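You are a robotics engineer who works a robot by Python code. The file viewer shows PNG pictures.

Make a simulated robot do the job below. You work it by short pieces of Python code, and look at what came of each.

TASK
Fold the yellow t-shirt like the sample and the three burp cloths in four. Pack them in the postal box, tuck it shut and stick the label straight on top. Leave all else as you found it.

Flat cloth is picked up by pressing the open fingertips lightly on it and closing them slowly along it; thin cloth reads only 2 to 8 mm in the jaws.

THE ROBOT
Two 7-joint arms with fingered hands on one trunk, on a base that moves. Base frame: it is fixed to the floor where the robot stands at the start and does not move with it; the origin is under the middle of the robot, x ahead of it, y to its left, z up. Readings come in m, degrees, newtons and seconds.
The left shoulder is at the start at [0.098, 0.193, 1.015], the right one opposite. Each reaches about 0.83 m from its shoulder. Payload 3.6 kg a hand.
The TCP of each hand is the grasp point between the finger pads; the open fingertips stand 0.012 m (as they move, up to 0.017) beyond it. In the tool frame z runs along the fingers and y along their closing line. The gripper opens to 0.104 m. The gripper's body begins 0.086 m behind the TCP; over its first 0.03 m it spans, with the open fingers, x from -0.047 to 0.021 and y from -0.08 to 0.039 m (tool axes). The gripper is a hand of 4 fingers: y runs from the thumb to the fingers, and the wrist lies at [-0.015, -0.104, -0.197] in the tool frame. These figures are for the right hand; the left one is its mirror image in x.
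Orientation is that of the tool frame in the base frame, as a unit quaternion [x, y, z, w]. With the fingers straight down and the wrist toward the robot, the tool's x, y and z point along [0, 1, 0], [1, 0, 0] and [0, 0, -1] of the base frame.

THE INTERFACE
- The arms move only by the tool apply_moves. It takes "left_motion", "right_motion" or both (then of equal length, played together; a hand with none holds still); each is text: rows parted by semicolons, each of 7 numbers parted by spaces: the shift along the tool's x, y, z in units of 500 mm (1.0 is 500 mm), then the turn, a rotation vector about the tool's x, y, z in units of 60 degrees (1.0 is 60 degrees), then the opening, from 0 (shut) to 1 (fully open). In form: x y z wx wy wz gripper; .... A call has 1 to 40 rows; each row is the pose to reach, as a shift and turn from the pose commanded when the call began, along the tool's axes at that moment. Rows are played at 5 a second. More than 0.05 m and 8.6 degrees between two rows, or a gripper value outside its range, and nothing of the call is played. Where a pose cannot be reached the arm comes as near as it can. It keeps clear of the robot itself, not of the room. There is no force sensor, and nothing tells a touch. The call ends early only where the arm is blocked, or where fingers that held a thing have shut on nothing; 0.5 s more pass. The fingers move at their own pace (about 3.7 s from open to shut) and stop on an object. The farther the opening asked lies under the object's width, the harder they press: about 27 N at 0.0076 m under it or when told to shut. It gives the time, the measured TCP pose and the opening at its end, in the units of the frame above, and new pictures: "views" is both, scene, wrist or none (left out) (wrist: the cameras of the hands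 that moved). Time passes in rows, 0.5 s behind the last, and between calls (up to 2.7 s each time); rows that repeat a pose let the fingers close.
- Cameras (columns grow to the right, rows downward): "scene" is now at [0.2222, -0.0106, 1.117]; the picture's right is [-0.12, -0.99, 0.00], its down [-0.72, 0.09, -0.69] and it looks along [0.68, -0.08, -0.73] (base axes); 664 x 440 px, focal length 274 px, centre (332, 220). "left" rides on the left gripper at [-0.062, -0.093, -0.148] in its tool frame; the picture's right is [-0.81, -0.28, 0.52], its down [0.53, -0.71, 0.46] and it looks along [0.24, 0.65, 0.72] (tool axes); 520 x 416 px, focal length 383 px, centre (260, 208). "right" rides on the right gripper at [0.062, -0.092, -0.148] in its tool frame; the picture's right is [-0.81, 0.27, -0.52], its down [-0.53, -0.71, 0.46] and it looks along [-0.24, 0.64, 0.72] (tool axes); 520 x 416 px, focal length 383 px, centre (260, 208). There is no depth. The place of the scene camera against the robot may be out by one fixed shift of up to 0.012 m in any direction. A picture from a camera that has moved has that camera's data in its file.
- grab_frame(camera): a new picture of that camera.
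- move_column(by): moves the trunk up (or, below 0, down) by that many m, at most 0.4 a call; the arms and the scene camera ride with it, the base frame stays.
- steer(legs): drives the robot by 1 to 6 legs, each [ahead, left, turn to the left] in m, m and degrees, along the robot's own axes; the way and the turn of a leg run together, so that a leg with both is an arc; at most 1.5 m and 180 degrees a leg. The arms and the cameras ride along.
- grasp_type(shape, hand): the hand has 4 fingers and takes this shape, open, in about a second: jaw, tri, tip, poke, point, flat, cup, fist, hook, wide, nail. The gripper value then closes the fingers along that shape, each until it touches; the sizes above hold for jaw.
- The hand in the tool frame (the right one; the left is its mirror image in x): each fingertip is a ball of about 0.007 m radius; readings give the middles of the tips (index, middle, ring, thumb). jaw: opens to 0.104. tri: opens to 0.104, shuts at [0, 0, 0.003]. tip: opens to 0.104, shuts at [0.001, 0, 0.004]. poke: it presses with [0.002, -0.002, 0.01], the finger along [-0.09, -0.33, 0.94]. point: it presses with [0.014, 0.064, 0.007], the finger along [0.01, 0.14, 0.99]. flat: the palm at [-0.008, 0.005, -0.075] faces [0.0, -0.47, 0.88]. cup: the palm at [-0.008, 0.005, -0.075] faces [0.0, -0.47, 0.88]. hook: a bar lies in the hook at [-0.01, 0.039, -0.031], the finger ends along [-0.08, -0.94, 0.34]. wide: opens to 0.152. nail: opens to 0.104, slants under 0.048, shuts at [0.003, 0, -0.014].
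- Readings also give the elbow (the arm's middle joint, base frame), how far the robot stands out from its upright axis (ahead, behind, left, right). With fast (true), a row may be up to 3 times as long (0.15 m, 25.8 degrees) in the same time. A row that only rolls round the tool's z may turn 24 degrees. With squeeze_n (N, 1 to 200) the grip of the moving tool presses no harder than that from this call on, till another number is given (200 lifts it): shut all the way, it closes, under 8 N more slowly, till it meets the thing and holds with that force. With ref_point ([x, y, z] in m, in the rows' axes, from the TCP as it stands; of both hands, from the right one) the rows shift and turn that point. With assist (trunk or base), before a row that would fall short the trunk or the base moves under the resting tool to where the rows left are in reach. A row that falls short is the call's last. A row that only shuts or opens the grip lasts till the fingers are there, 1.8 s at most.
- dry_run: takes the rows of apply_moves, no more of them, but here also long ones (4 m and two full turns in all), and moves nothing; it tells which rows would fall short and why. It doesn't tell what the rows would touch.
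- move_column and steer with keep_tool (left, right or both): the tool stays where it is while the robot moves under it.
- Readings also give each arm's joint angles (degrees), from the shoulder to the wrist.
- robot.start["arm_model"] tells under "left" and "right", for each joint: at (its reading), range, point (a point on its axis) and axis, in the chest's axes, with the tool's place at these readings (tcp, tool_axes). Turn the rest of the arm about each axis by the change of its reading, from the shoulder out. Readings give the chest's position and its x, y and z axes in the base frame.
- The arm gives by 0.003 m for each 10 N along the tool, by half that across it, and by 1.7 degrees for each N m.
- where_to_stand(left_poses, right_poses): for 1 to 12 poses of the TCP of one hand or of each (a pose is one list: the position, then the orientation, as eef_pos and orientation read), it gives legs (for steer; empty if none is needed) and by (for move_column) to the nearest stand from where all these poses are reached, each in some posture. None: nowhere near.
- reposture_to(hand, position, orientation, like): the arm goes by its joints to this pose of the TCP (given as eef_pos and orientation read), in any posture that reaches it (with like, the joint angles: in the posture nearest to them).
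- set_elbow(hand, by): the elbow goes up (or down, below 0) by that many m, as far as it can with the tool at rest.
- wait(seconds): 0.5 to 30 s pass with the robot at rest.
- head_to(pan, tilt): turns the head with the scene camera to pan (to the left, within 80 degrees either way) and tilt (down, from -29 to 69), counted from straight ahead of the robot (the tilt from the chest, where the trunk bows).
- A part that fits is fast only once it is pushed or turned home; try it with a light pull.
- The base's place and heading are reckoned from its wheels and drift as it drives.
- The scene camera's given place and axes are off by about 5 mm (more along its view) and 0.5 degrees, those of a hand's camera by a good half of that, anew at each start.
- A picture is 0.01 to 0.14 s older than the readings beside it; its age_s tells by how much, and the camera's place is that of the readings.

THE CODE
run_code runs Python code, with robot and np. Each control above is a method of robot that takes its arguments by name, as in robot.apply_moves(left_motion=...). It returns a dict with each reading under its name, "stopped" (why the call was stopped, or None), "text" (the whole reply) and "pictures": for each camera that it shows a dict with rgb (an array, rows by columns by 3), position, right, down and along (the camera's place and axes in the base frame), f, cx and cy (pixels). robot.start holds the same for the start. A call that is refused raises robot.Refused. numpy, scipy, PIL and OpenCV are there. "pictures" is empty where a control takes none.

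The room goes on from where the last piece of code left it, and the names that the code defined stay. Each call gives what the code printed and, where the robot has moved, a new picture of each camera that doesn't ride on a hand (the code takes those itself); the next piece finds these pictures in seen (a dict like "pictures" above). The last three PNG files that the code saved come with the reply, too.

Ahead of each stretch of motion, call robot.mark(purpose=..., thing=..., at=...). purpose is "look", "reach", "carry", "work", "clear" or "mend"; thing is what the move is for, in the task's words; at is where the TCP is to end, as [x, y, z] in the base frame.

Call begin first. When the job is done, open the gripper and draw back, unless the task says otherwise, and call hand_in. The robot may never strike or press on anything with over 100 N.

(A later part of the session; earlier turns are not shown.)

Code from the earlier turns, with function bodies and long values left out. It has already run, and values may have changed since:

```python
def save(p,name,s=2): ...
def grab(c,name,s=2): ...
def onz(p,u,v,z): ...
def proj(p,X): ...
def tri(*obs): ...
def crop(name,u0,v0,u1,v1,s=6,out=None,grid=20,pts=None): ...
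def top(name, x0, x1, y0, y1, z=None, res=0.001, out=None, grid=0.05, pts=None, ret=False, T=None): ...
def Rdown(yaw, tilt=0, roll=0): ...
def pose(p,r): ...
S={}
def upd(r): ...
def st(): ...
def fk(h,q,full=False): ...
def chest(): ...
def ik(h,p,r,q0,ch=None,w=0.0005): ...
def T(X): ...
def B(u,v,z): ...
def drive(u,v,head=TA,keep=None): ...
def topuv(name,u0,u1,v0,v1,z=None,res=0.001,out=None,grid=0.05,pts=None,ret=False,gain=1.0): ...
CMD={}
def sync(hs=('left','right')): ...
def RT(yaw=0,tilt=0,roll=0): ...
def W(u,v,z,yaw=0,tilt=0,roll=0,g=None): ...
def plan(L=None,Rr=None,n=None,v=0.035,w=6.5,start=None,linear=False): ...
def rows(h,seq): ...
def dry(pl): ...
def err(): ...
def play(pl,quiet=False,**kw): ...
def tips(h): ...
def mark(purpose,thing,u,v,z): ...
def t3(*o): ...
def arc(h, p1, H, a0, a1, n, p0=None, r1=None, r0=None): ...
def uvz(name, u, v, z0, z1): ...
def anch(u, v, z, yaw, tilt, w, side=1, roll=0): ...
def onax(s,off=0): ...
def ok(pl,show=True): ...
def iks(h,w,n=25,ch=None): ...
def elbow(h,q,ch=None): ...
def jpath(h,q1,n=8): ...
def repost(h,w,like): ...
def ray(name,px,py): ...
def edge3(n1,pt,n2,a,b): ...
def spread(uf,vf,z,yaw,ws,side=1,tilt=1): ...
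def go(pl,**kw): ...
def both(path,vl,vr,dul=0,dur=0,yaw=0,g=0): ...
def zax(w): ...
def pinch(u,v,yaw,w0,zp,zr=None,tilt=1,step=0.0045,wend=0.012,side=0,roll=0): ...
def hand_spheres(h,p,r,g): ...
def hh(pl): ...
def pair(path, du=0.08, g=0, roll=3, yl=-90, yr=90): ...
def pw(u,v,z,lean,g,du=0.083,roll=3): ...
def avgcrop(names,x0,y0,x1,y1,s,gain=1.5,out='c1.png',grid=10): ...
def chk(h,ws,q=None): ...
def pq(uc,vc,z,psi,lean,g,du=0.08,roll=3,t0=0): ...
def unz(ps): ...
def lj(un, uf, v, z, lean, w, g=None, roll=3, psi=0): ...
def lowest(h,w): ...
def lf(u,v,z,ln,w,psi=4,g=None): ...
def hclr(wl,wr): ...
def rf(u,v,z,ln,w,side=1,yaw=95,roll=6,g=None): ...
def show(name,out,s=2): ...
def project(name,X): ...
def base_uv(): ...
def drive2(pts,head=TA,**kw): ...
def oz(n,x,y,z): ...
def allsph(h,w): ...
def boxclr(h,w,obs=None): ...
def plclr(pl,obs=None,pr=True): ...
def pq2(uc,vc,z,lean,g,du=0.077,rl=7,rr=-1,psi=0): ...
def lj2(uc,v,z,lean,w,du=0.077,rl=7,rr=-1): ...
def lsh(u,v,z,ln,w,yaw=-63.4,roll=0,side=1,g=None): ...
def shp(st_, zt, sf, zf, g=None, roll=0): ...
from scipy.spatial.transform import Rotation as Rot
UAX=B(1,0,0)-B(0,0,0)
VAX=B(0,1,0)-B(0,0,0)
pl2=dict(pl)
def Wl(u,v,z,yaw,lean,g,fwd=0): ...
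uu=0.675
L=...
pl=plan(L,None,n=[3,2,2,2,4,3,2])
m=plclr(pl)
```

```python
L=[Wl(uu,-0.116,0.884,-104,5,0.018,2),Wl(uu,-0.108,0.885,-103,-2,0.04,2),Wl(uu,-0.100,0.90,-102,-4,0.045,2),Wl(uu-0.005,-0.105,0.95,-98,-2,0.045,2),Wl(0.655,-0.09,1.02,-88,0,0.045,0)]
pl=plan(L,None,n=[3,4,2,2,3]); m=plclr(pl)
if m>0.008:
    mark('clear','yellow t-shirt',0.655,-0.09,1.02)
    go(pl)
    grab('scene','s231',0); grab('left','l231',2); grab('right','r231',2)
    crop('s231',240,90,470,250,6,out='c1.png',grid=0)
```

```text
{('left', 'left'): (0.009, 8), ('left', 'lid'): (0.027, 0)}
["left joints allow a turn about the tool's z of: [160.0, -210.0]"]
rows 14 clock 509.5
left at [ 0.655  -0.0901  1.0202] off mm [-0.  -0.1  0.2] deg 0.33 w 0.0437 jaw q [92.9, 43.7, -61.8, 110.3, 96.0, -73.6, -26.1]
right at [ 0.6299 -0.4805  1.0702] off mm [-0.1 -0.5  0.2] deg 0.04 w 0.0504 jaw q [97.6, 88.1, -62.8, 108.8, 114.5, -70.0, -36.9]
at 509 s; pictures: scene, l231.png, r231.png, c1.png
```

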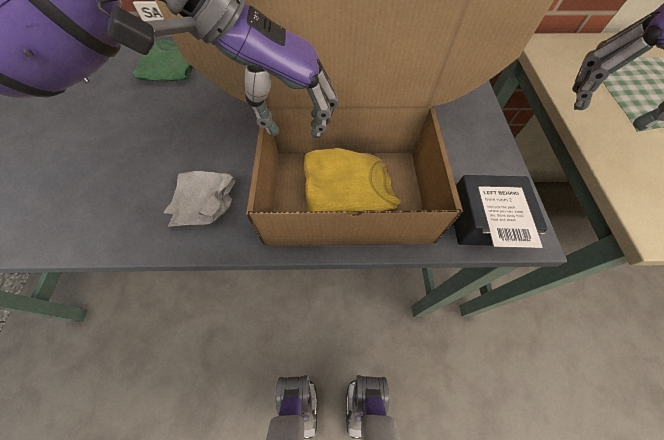

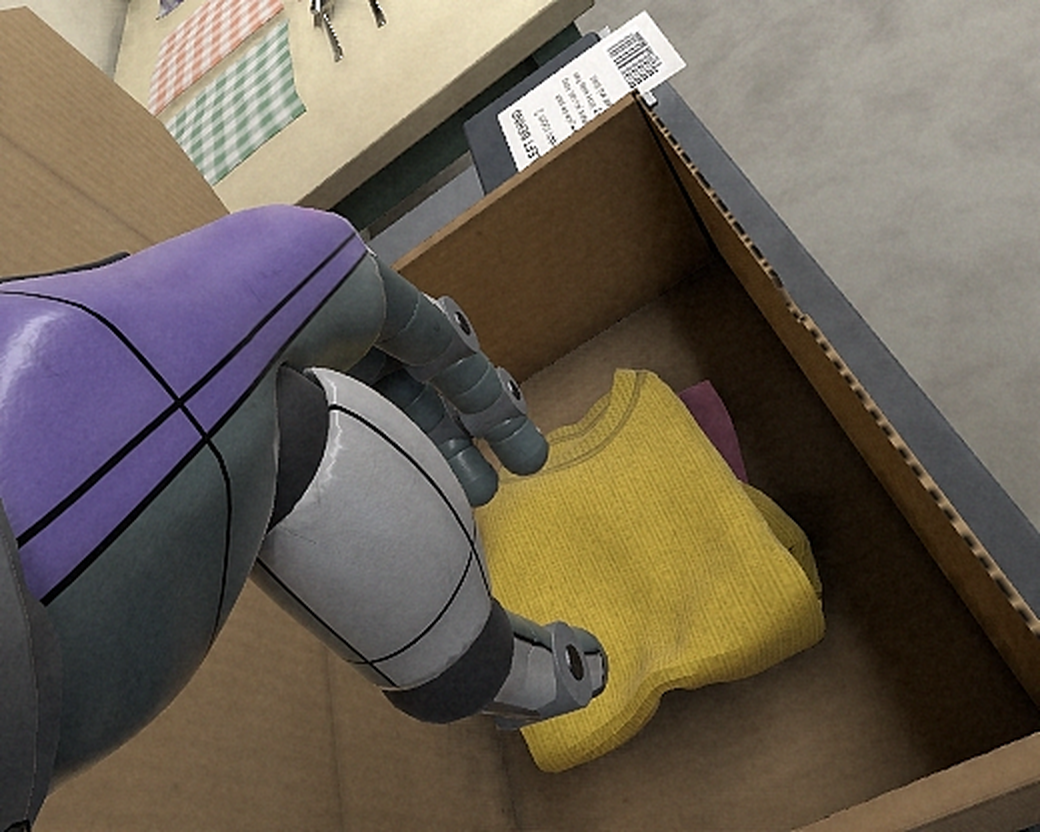

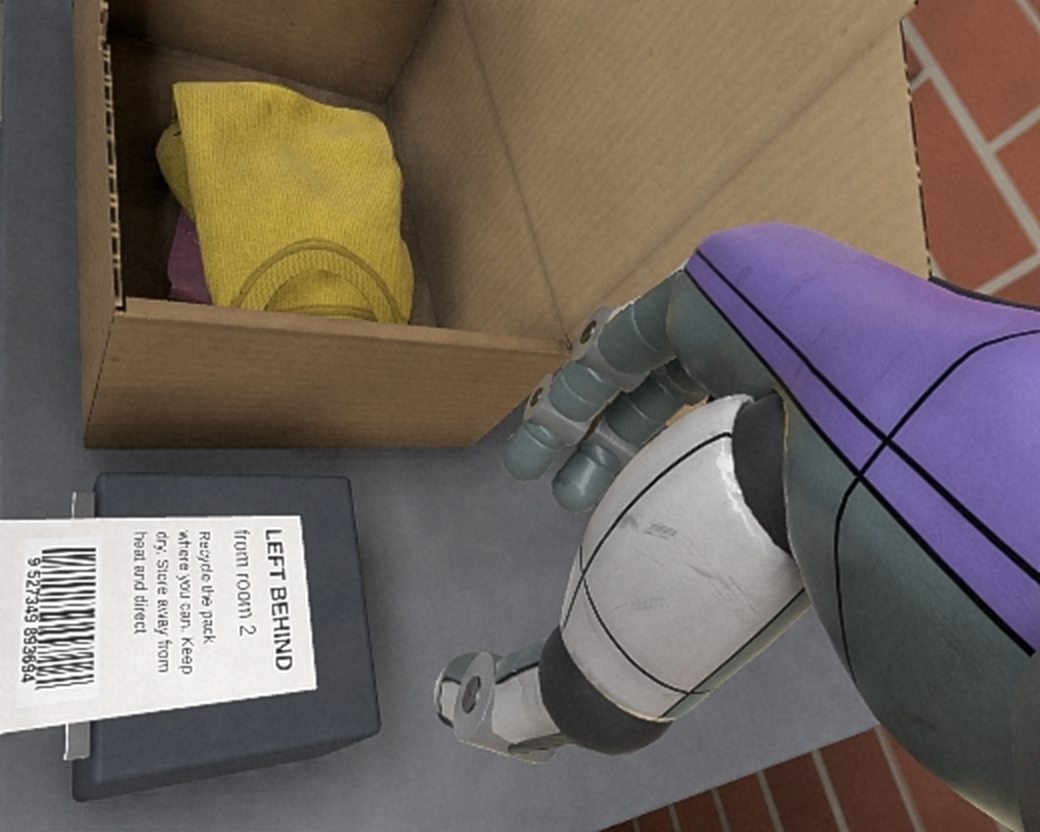

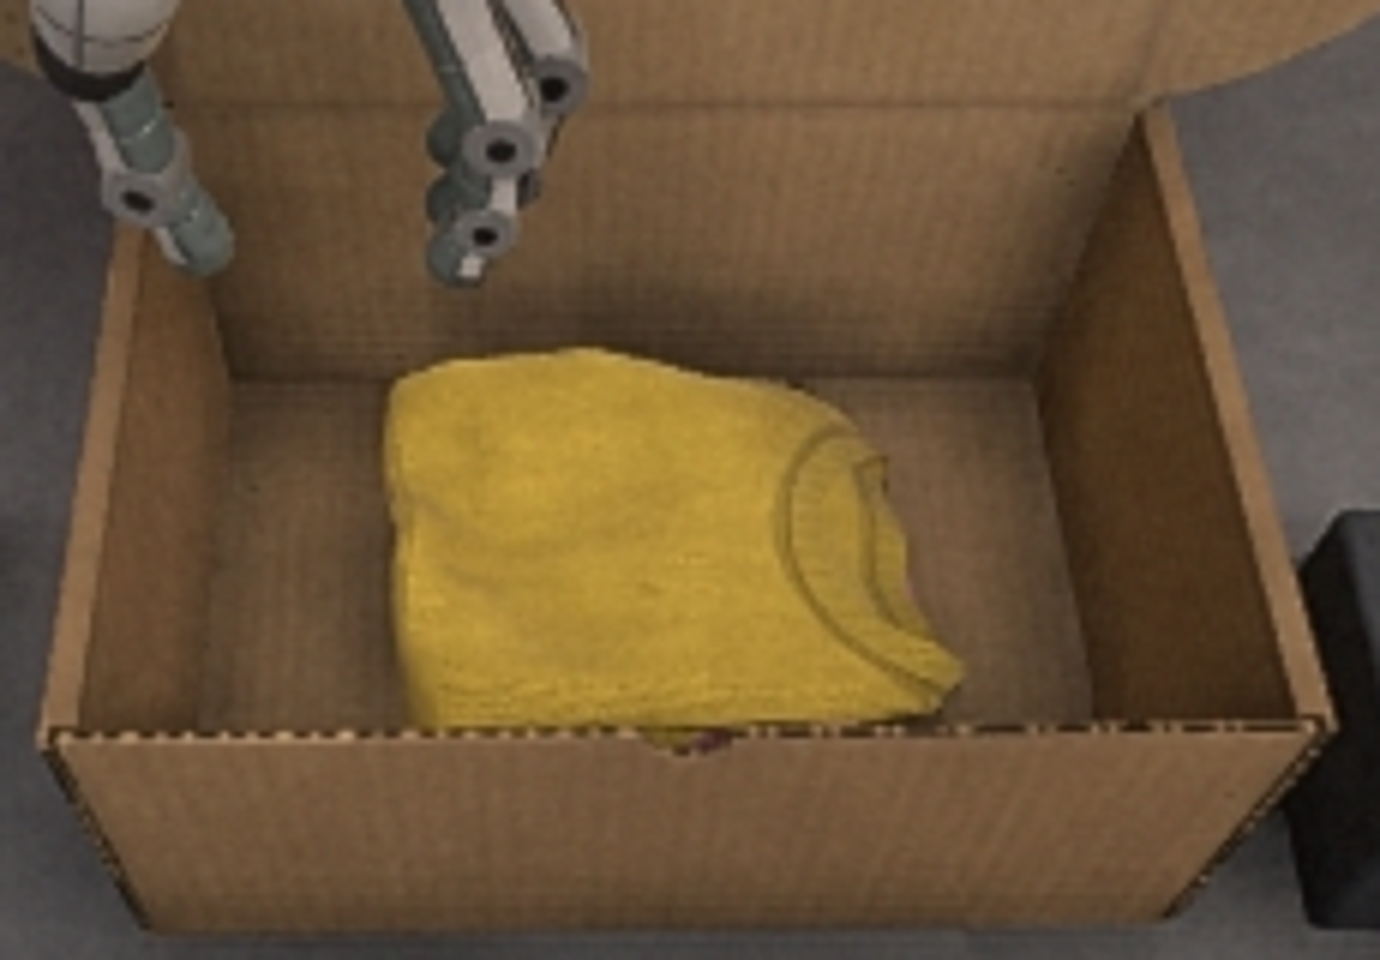

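```python
print('collar near',t3(('l231',308,185),('s231',400.5,201)))
print('crease near',t3(('r231',87,42),('l231',405,288)), t3(('r231',87,42),('l231',412,315)))
print('crease far',t3(('r231',190,58),('s231',306,154)), t3(('r231',190,58),('l231',270,384)))
print('collar front',t3(('r231',153,120),('s231',369.5,178)))
print('hem bulge',t3(('r231',78,75),('l231',400,262)))
topuv('s231',0.55,0.82,-0.36,0.0,z=0.88,res=0.0004,out='c2.png',gain=1.5)
```

```text
collar near (array([ 0.645 , -0.2779,  0.846 ]), [0.0012, 0.0012])
crease near (array([ 0.6089, -0.1158,  0.8697]), [0.0022, 0.0022]) (array([ 0.6138, -0.0996,  0.8556]), [0.0008, 0.0008])
crease far (array([ 0.7485, -0.0941,  0.868 ]), [0.0006, 0.0006]) (array([ 0.7449, -0.0951,  0.8678]), [0.0038, 0.0038])
collar front (array([ 0.6801, -0.2188,  0.8712]), [0.0027, 0.0027])
hem bulge (array([ 0.6022, -0.1475,  0.8452]), [0.0013, 0.0013])
at 509 s; pictures: c2.png
```

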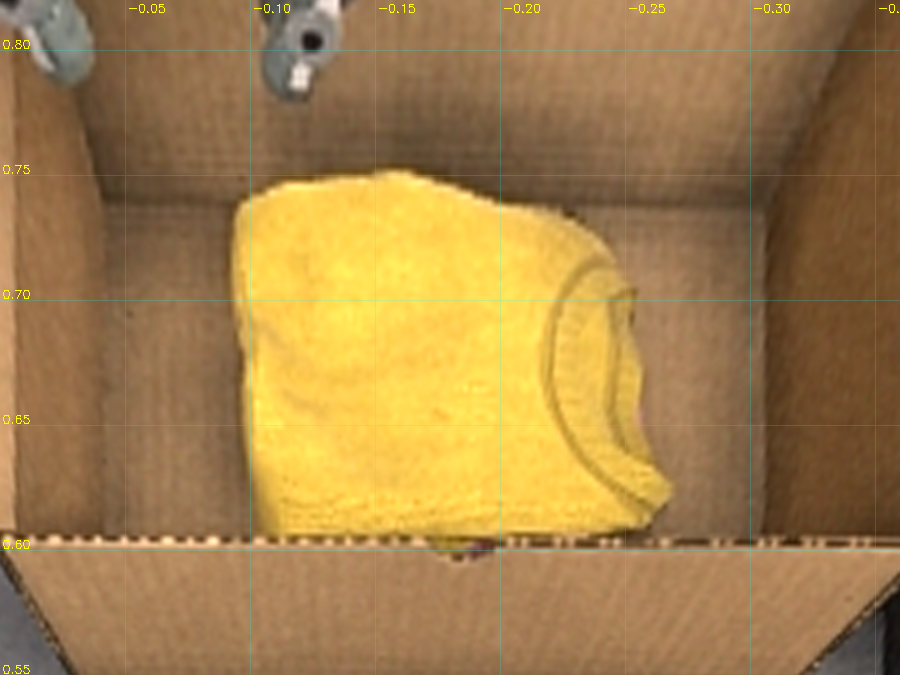

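```python
mark('mend','white burp cloth',0.655,0.35,1.02)
r=drive2([(0.222,0.29)])
st(); print(T(np.array(S['left_eef_pos'])),T(np.array(S['right_eef_pos'])))
grab('scene','s232',2); grab('left','l232',2); grab('right','r232',2)
```

```text
[[0.000854673842837916, 0.43110216379465566, 0.5999999999999996]] None [0.2209 0.2965 7.4   ]
clock 513.8
stopped None
left_eef_pos [0.61, 0.4306, 1.0201]
left_orientation [0.996, 0.085, -0.001, 0.002]
left_width 0.0437
left_joint angles [92.8, 43.7, -61.9, 110.3, 96.0, -73.6, -26.1]
left_elbow [0.421, 0.744, 1.137]
right_eef_pos [0.6407, 0.041, 1.0702]
right_orientation [0.233, 0.973, 0.0, 0.0]
right_width 0.0504
right_joint angles [97.6, 88.1, -62.8, 108.8, 114.5, -70.0, -36.8]
right_elbow [0.344, -0.167, 1.215]
robot x, y, heading [0.1814, 0.3222, 7.4]
chest position [0.223, 0.3252, 1.2204]
trunk travel left (down, up) [-0.442, 0.094]
stands out [0.5, 0.26, 0.46, 0.57]
[0.6598 0.3496 1.0201] [ 0.6407 -0.0407  1.0702]
at 514 s; pictures: scene, s232.png, l232.png, r232.png
```

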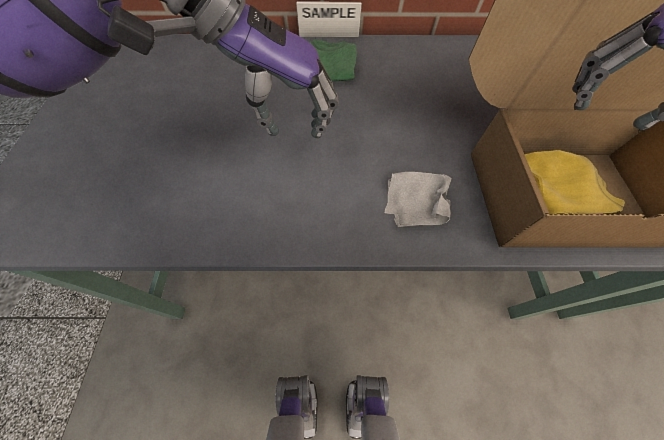

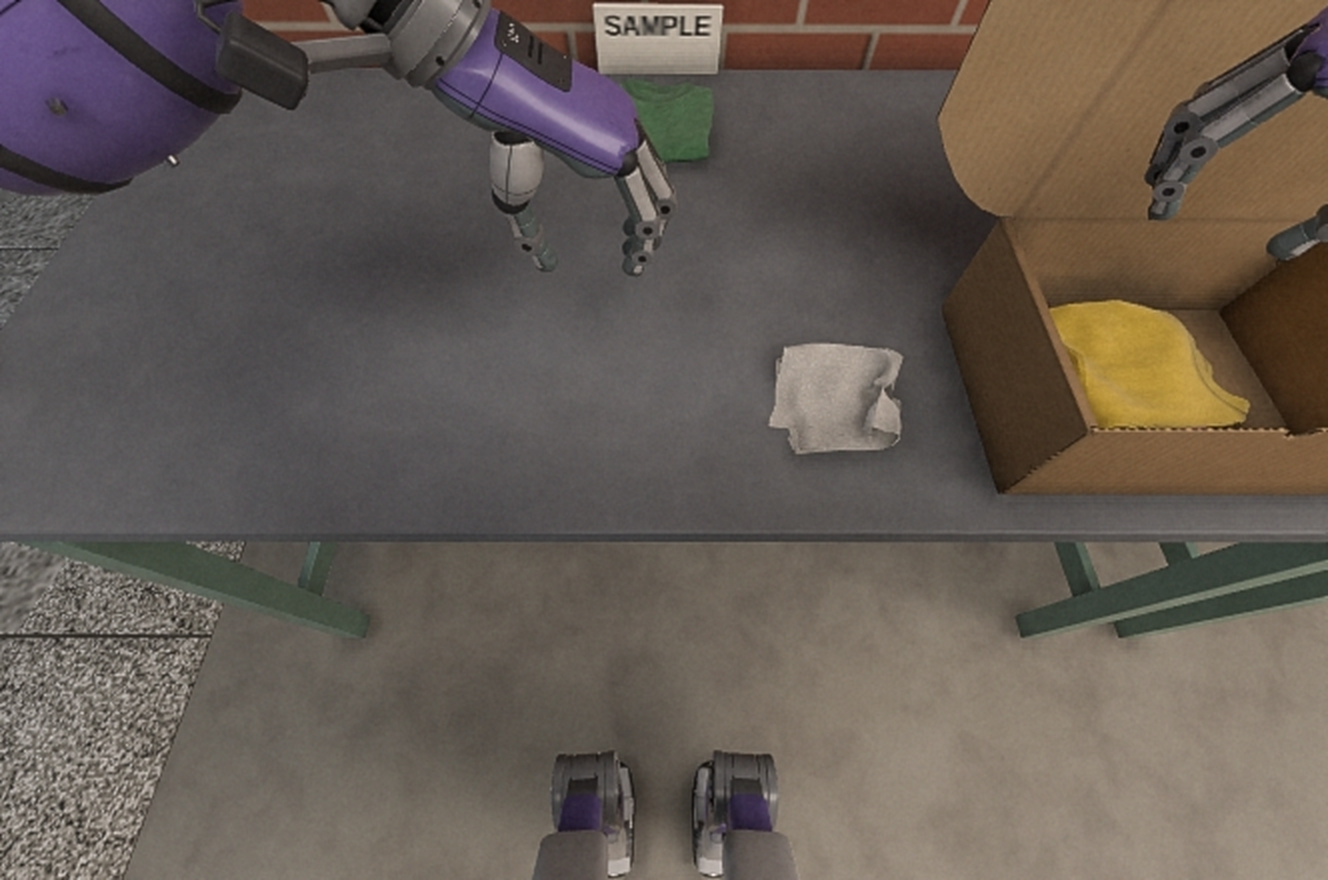

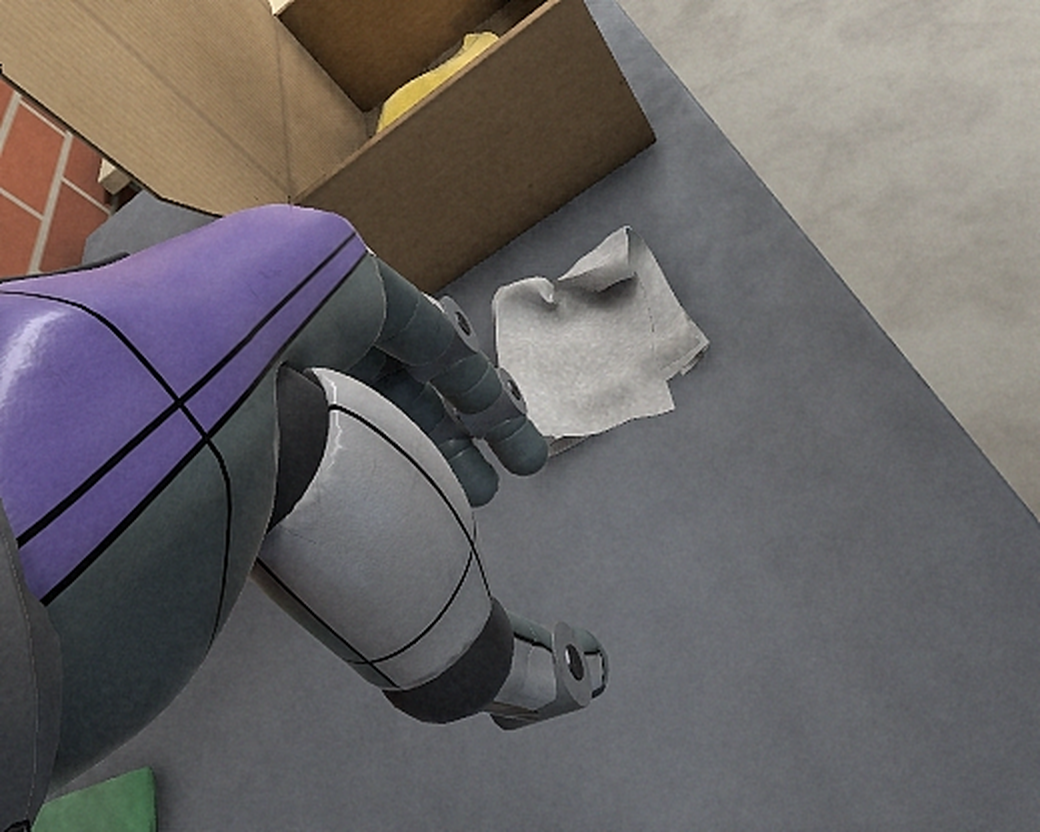

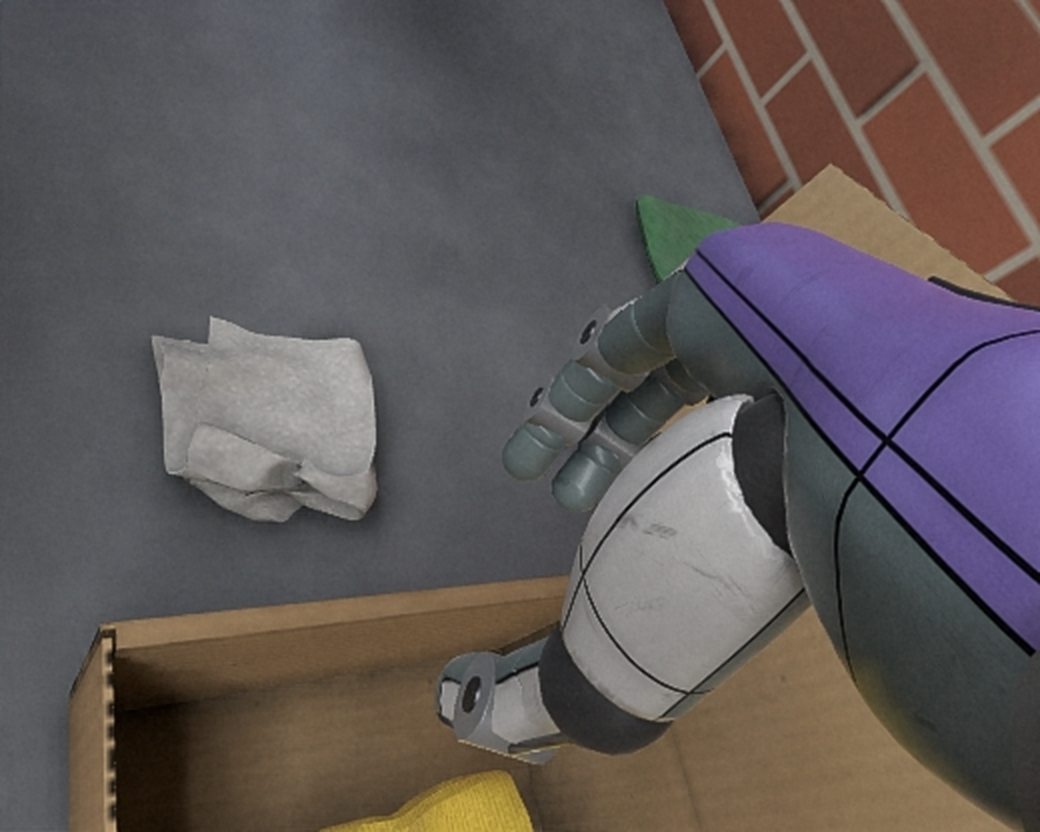

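```python
for i in range(5): grab('scene','s232_%d'%i,0); grab('right','r232_%d'%i,0); grab('left','l232_%d'%i,0)
avgcrop(['r232_%d'%i for i in range(5)],65,150,200,270,9,1.5,'c1.png',10)
avgcrop(['l232_%d'%i for i in range(5)],235,105,365,240,8,1.2,'c2.png',10)
avgcrop(['s232_%d'%i for i in range(5)],375,162,460,235,13,1.3,'c3.png',10)
```

```text
at 514 s; pictures: c1.png, c2.png, c3.png
```

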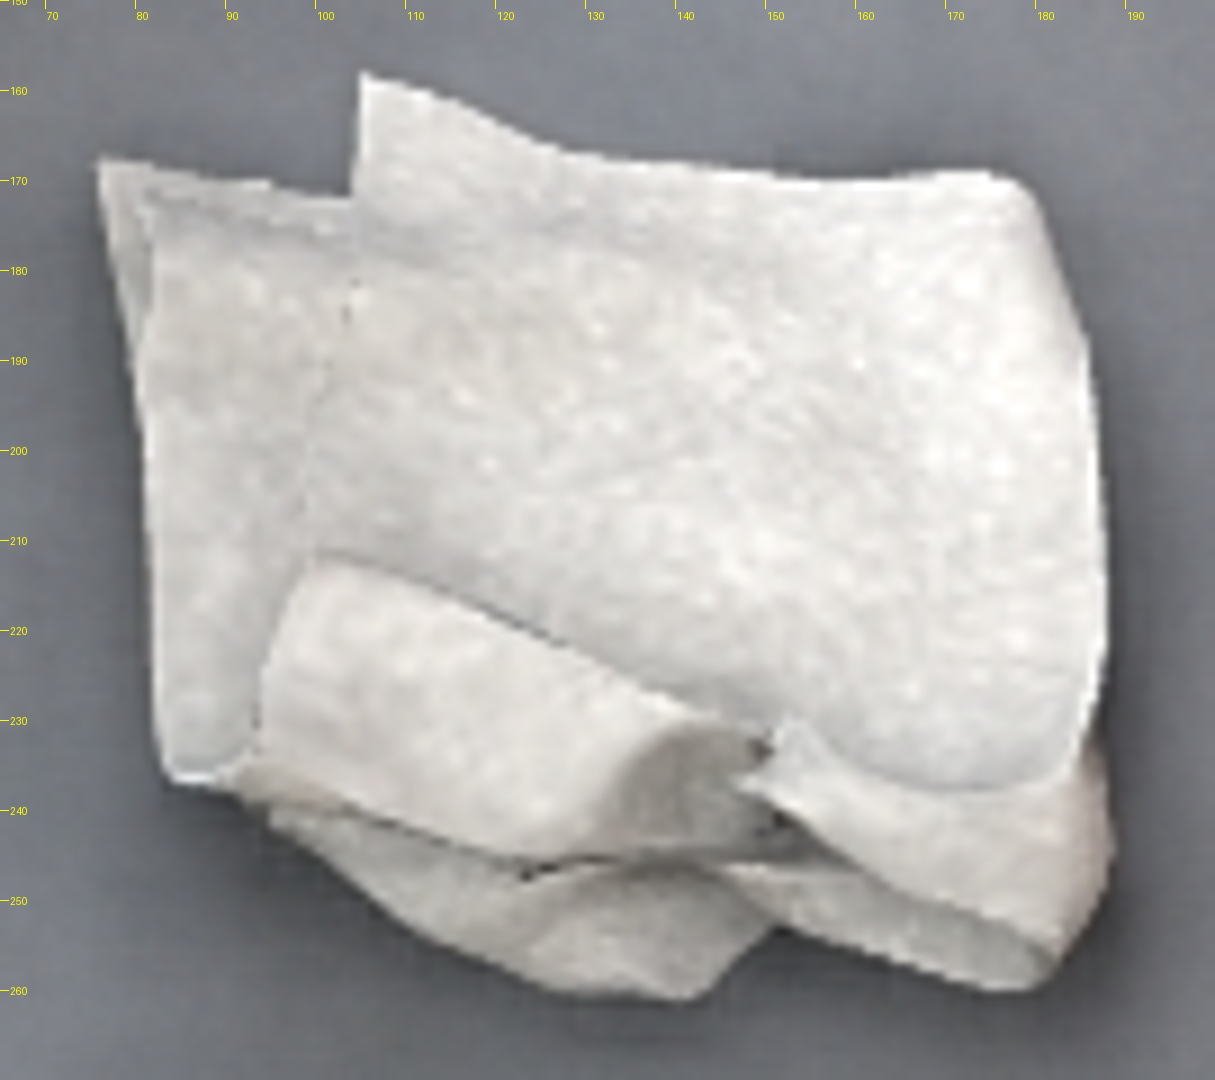

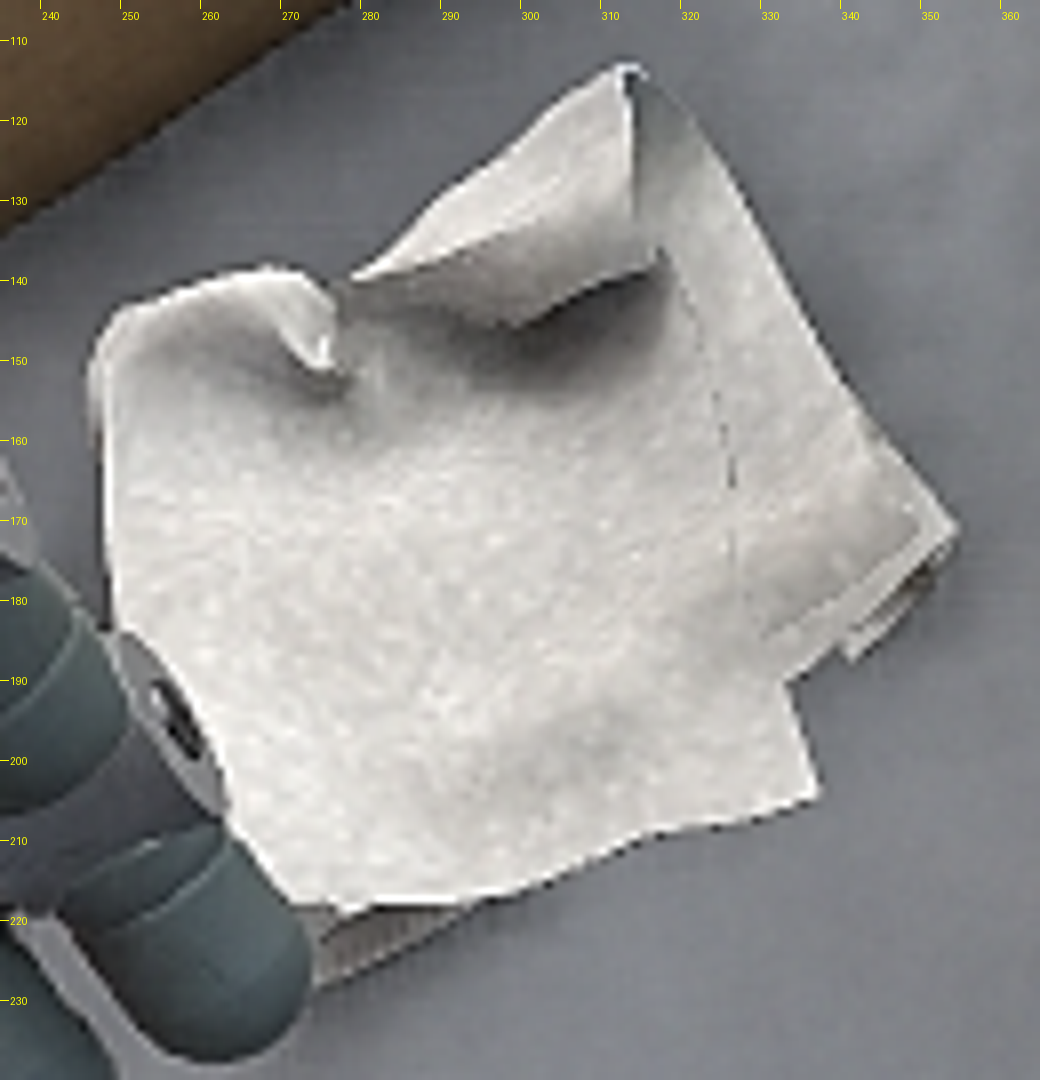

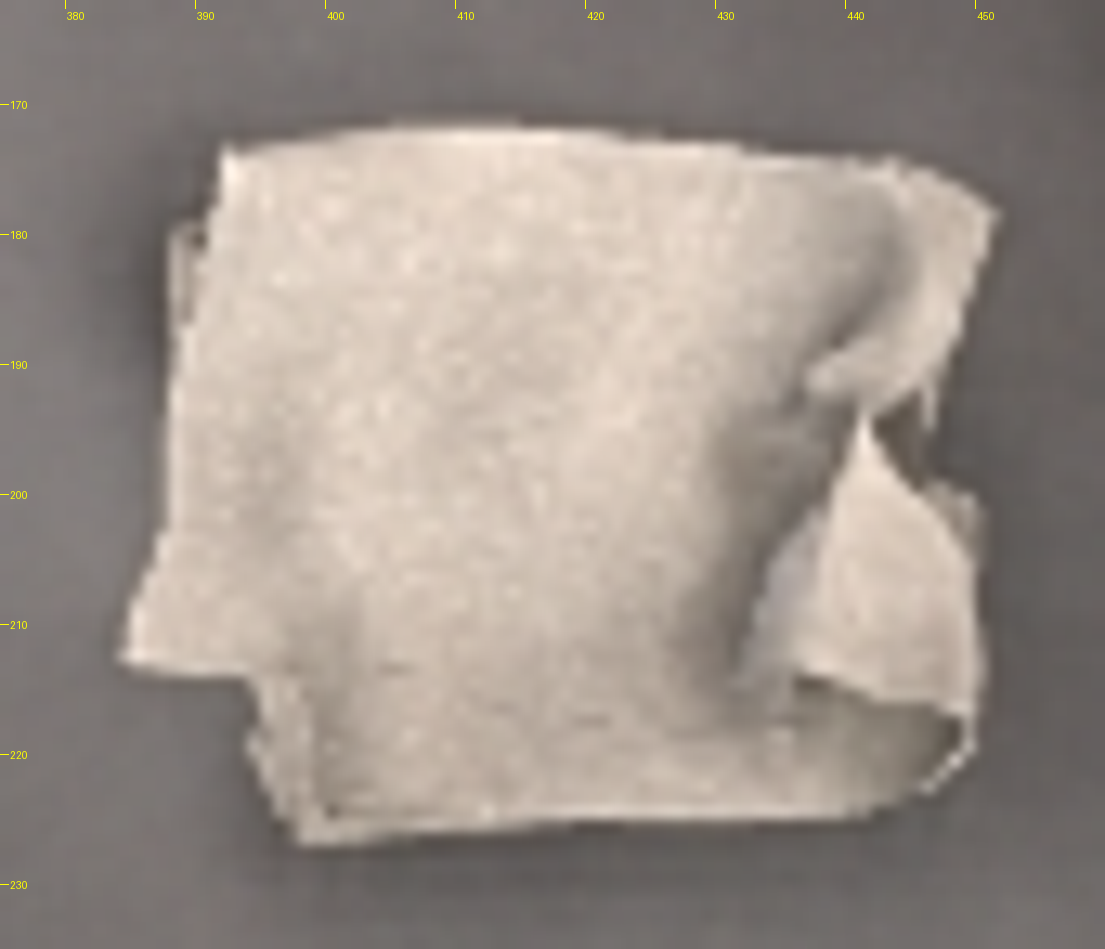

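```python
print('c1',t3(('l232',337,204),('r232',105,158),('s232',384,212.5)))
print('c2',t3(('l232',350,170),('r232',82,173),('s232',399.5,225)))
print('c3',t3(('l232',354.5,171),('r232',76,167.5),('s232',398,227)))
print('c4',t3(('l232',341,187.5),('r232',95,170),('s232',393.5,219.5)))
print('peak',t3(('l232',313,113),('r232',91,236),('s232',449.5,217.5)))
print('flap tip',t3(('l232',314,133),('r232',100,211),('s232',436,213.5)))
print('far left',t3(('r232',178,169),('s232',392.5,173.5)))
print('O',t3(('r232',181,258),('s232',451.5,178)))
print('box corner',oz('s232',499.5,246.5,0.823),oz('s232',544.5,215,0.945))
```

```text
c1 (array([0.6372, 0.1904, 0.8262]), [0.0027, 0.0014, 0.0023])
c2 (array([0.6082, 0.1637, 0.8314]), [0.0039, 0.0031, 0.0018])
c3 (array([0.6033, 0.1686, 0.8328]), [0.0026, 0.0019, 0.001])
c4 (array([0.6246, 0.1728, 0.8244]), [0.002, 0.0018, 0.0009])
peak (array([0.6104, 0.0776, 0.856 ]), [0.0027, 0.0016, 0.0019])
flap tip (array([0.62  , 0.1036, 0.8548]), [0.003, 0.0016, 0.0023])
far left (array([0.7182, 0.1702, 0.8474]), [0.0009, 0.0009])
O (array([0.7036, 0.0535, 0.8506]), [0.0016, 0.0016])
box corner [ 0.5684 -0.0186  0.823 ] [ 0.568  -0.0191  0.945 ]
at 514 s; pictures: none, as the robot has not moved
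```

```python
import inspect
st()
grab('scene','s200',2); grab('left','l200',2); grab('right','r200',2)
```

```text
clock 513.8
stopped None
left_eef_pos [0.61, 0.4306, 1.0201]
left_orientation [0.996, 0.085, -0.001, 0.002]
left_width 0.0437
left_joint angles [92.8, 43.7, -61.9, 110.3, 96.0, -73.6, -26.1]
left_elbow [0.421, 0.744, 1.137]
right_eef_pos [0.6407, 0.041, 1.0702]
right_orientation [0.233, 0.973, 0.0, 0.0]
right_width 0.0504
right_joint angles [97.6, 88.1, -62.8, 108.8, 114.5, -70.0, -36.8]
right_elbow [0.344, -0.167, 1.215]
robot x, y, heading [0.1814, 0.3222, 7.4]
chest position [0.223, 0.3252, 1.2204]
trunk travel left (down, up) [-0.442, 0.094]
stands out [0.5, 0.26, 0.46, 0.57]
at 514 s; pictures: s200.png, l200.png, r200.png
```

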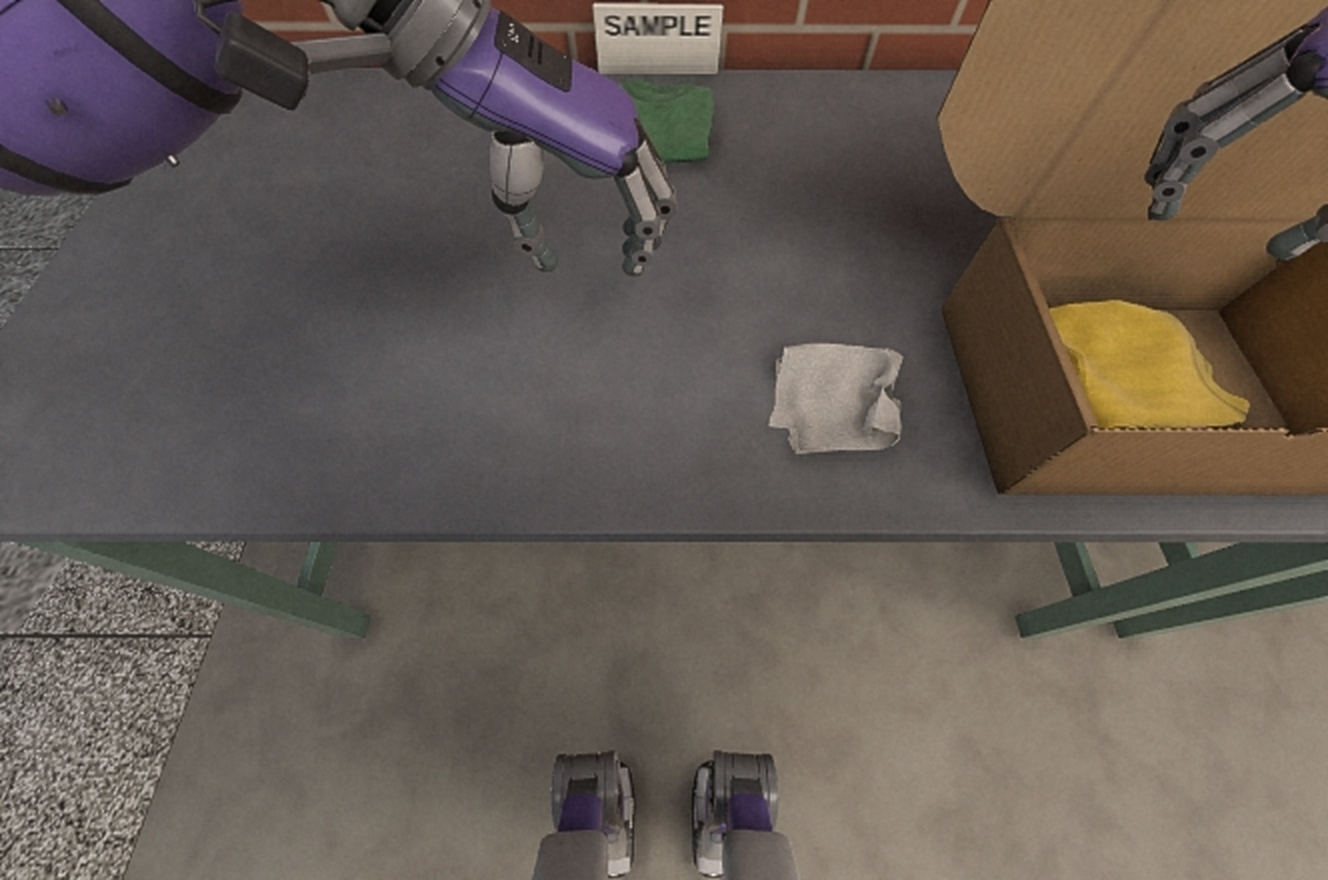

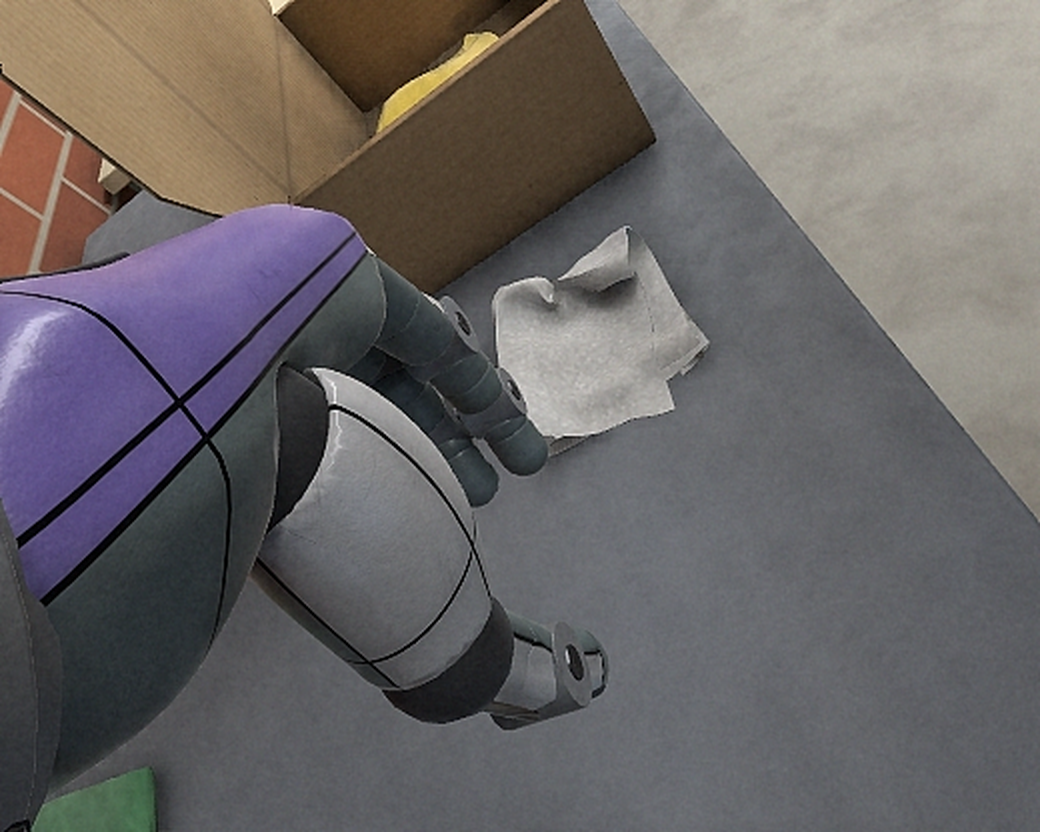

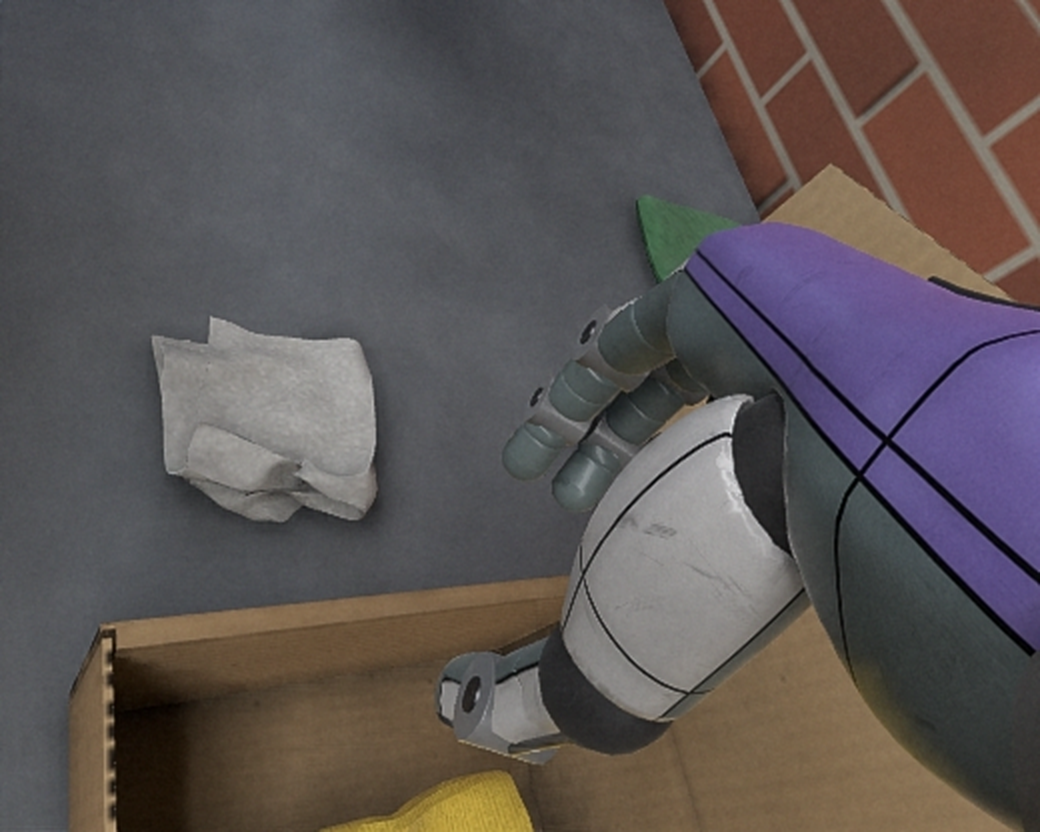

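```python
crop('r200',60,140,210,280,7,out='c1.png',grid=10)
crop('l200',235,100,370,240,7,out='c2.png',grid=10)
topuv('s200',0.55,0.80,0.0,0.25,z=0.83,res=0.0003,out='c3.png',grid=0.02)
```

```text
at 514 s; pictures: c1.png, c2.png, c3.png
```

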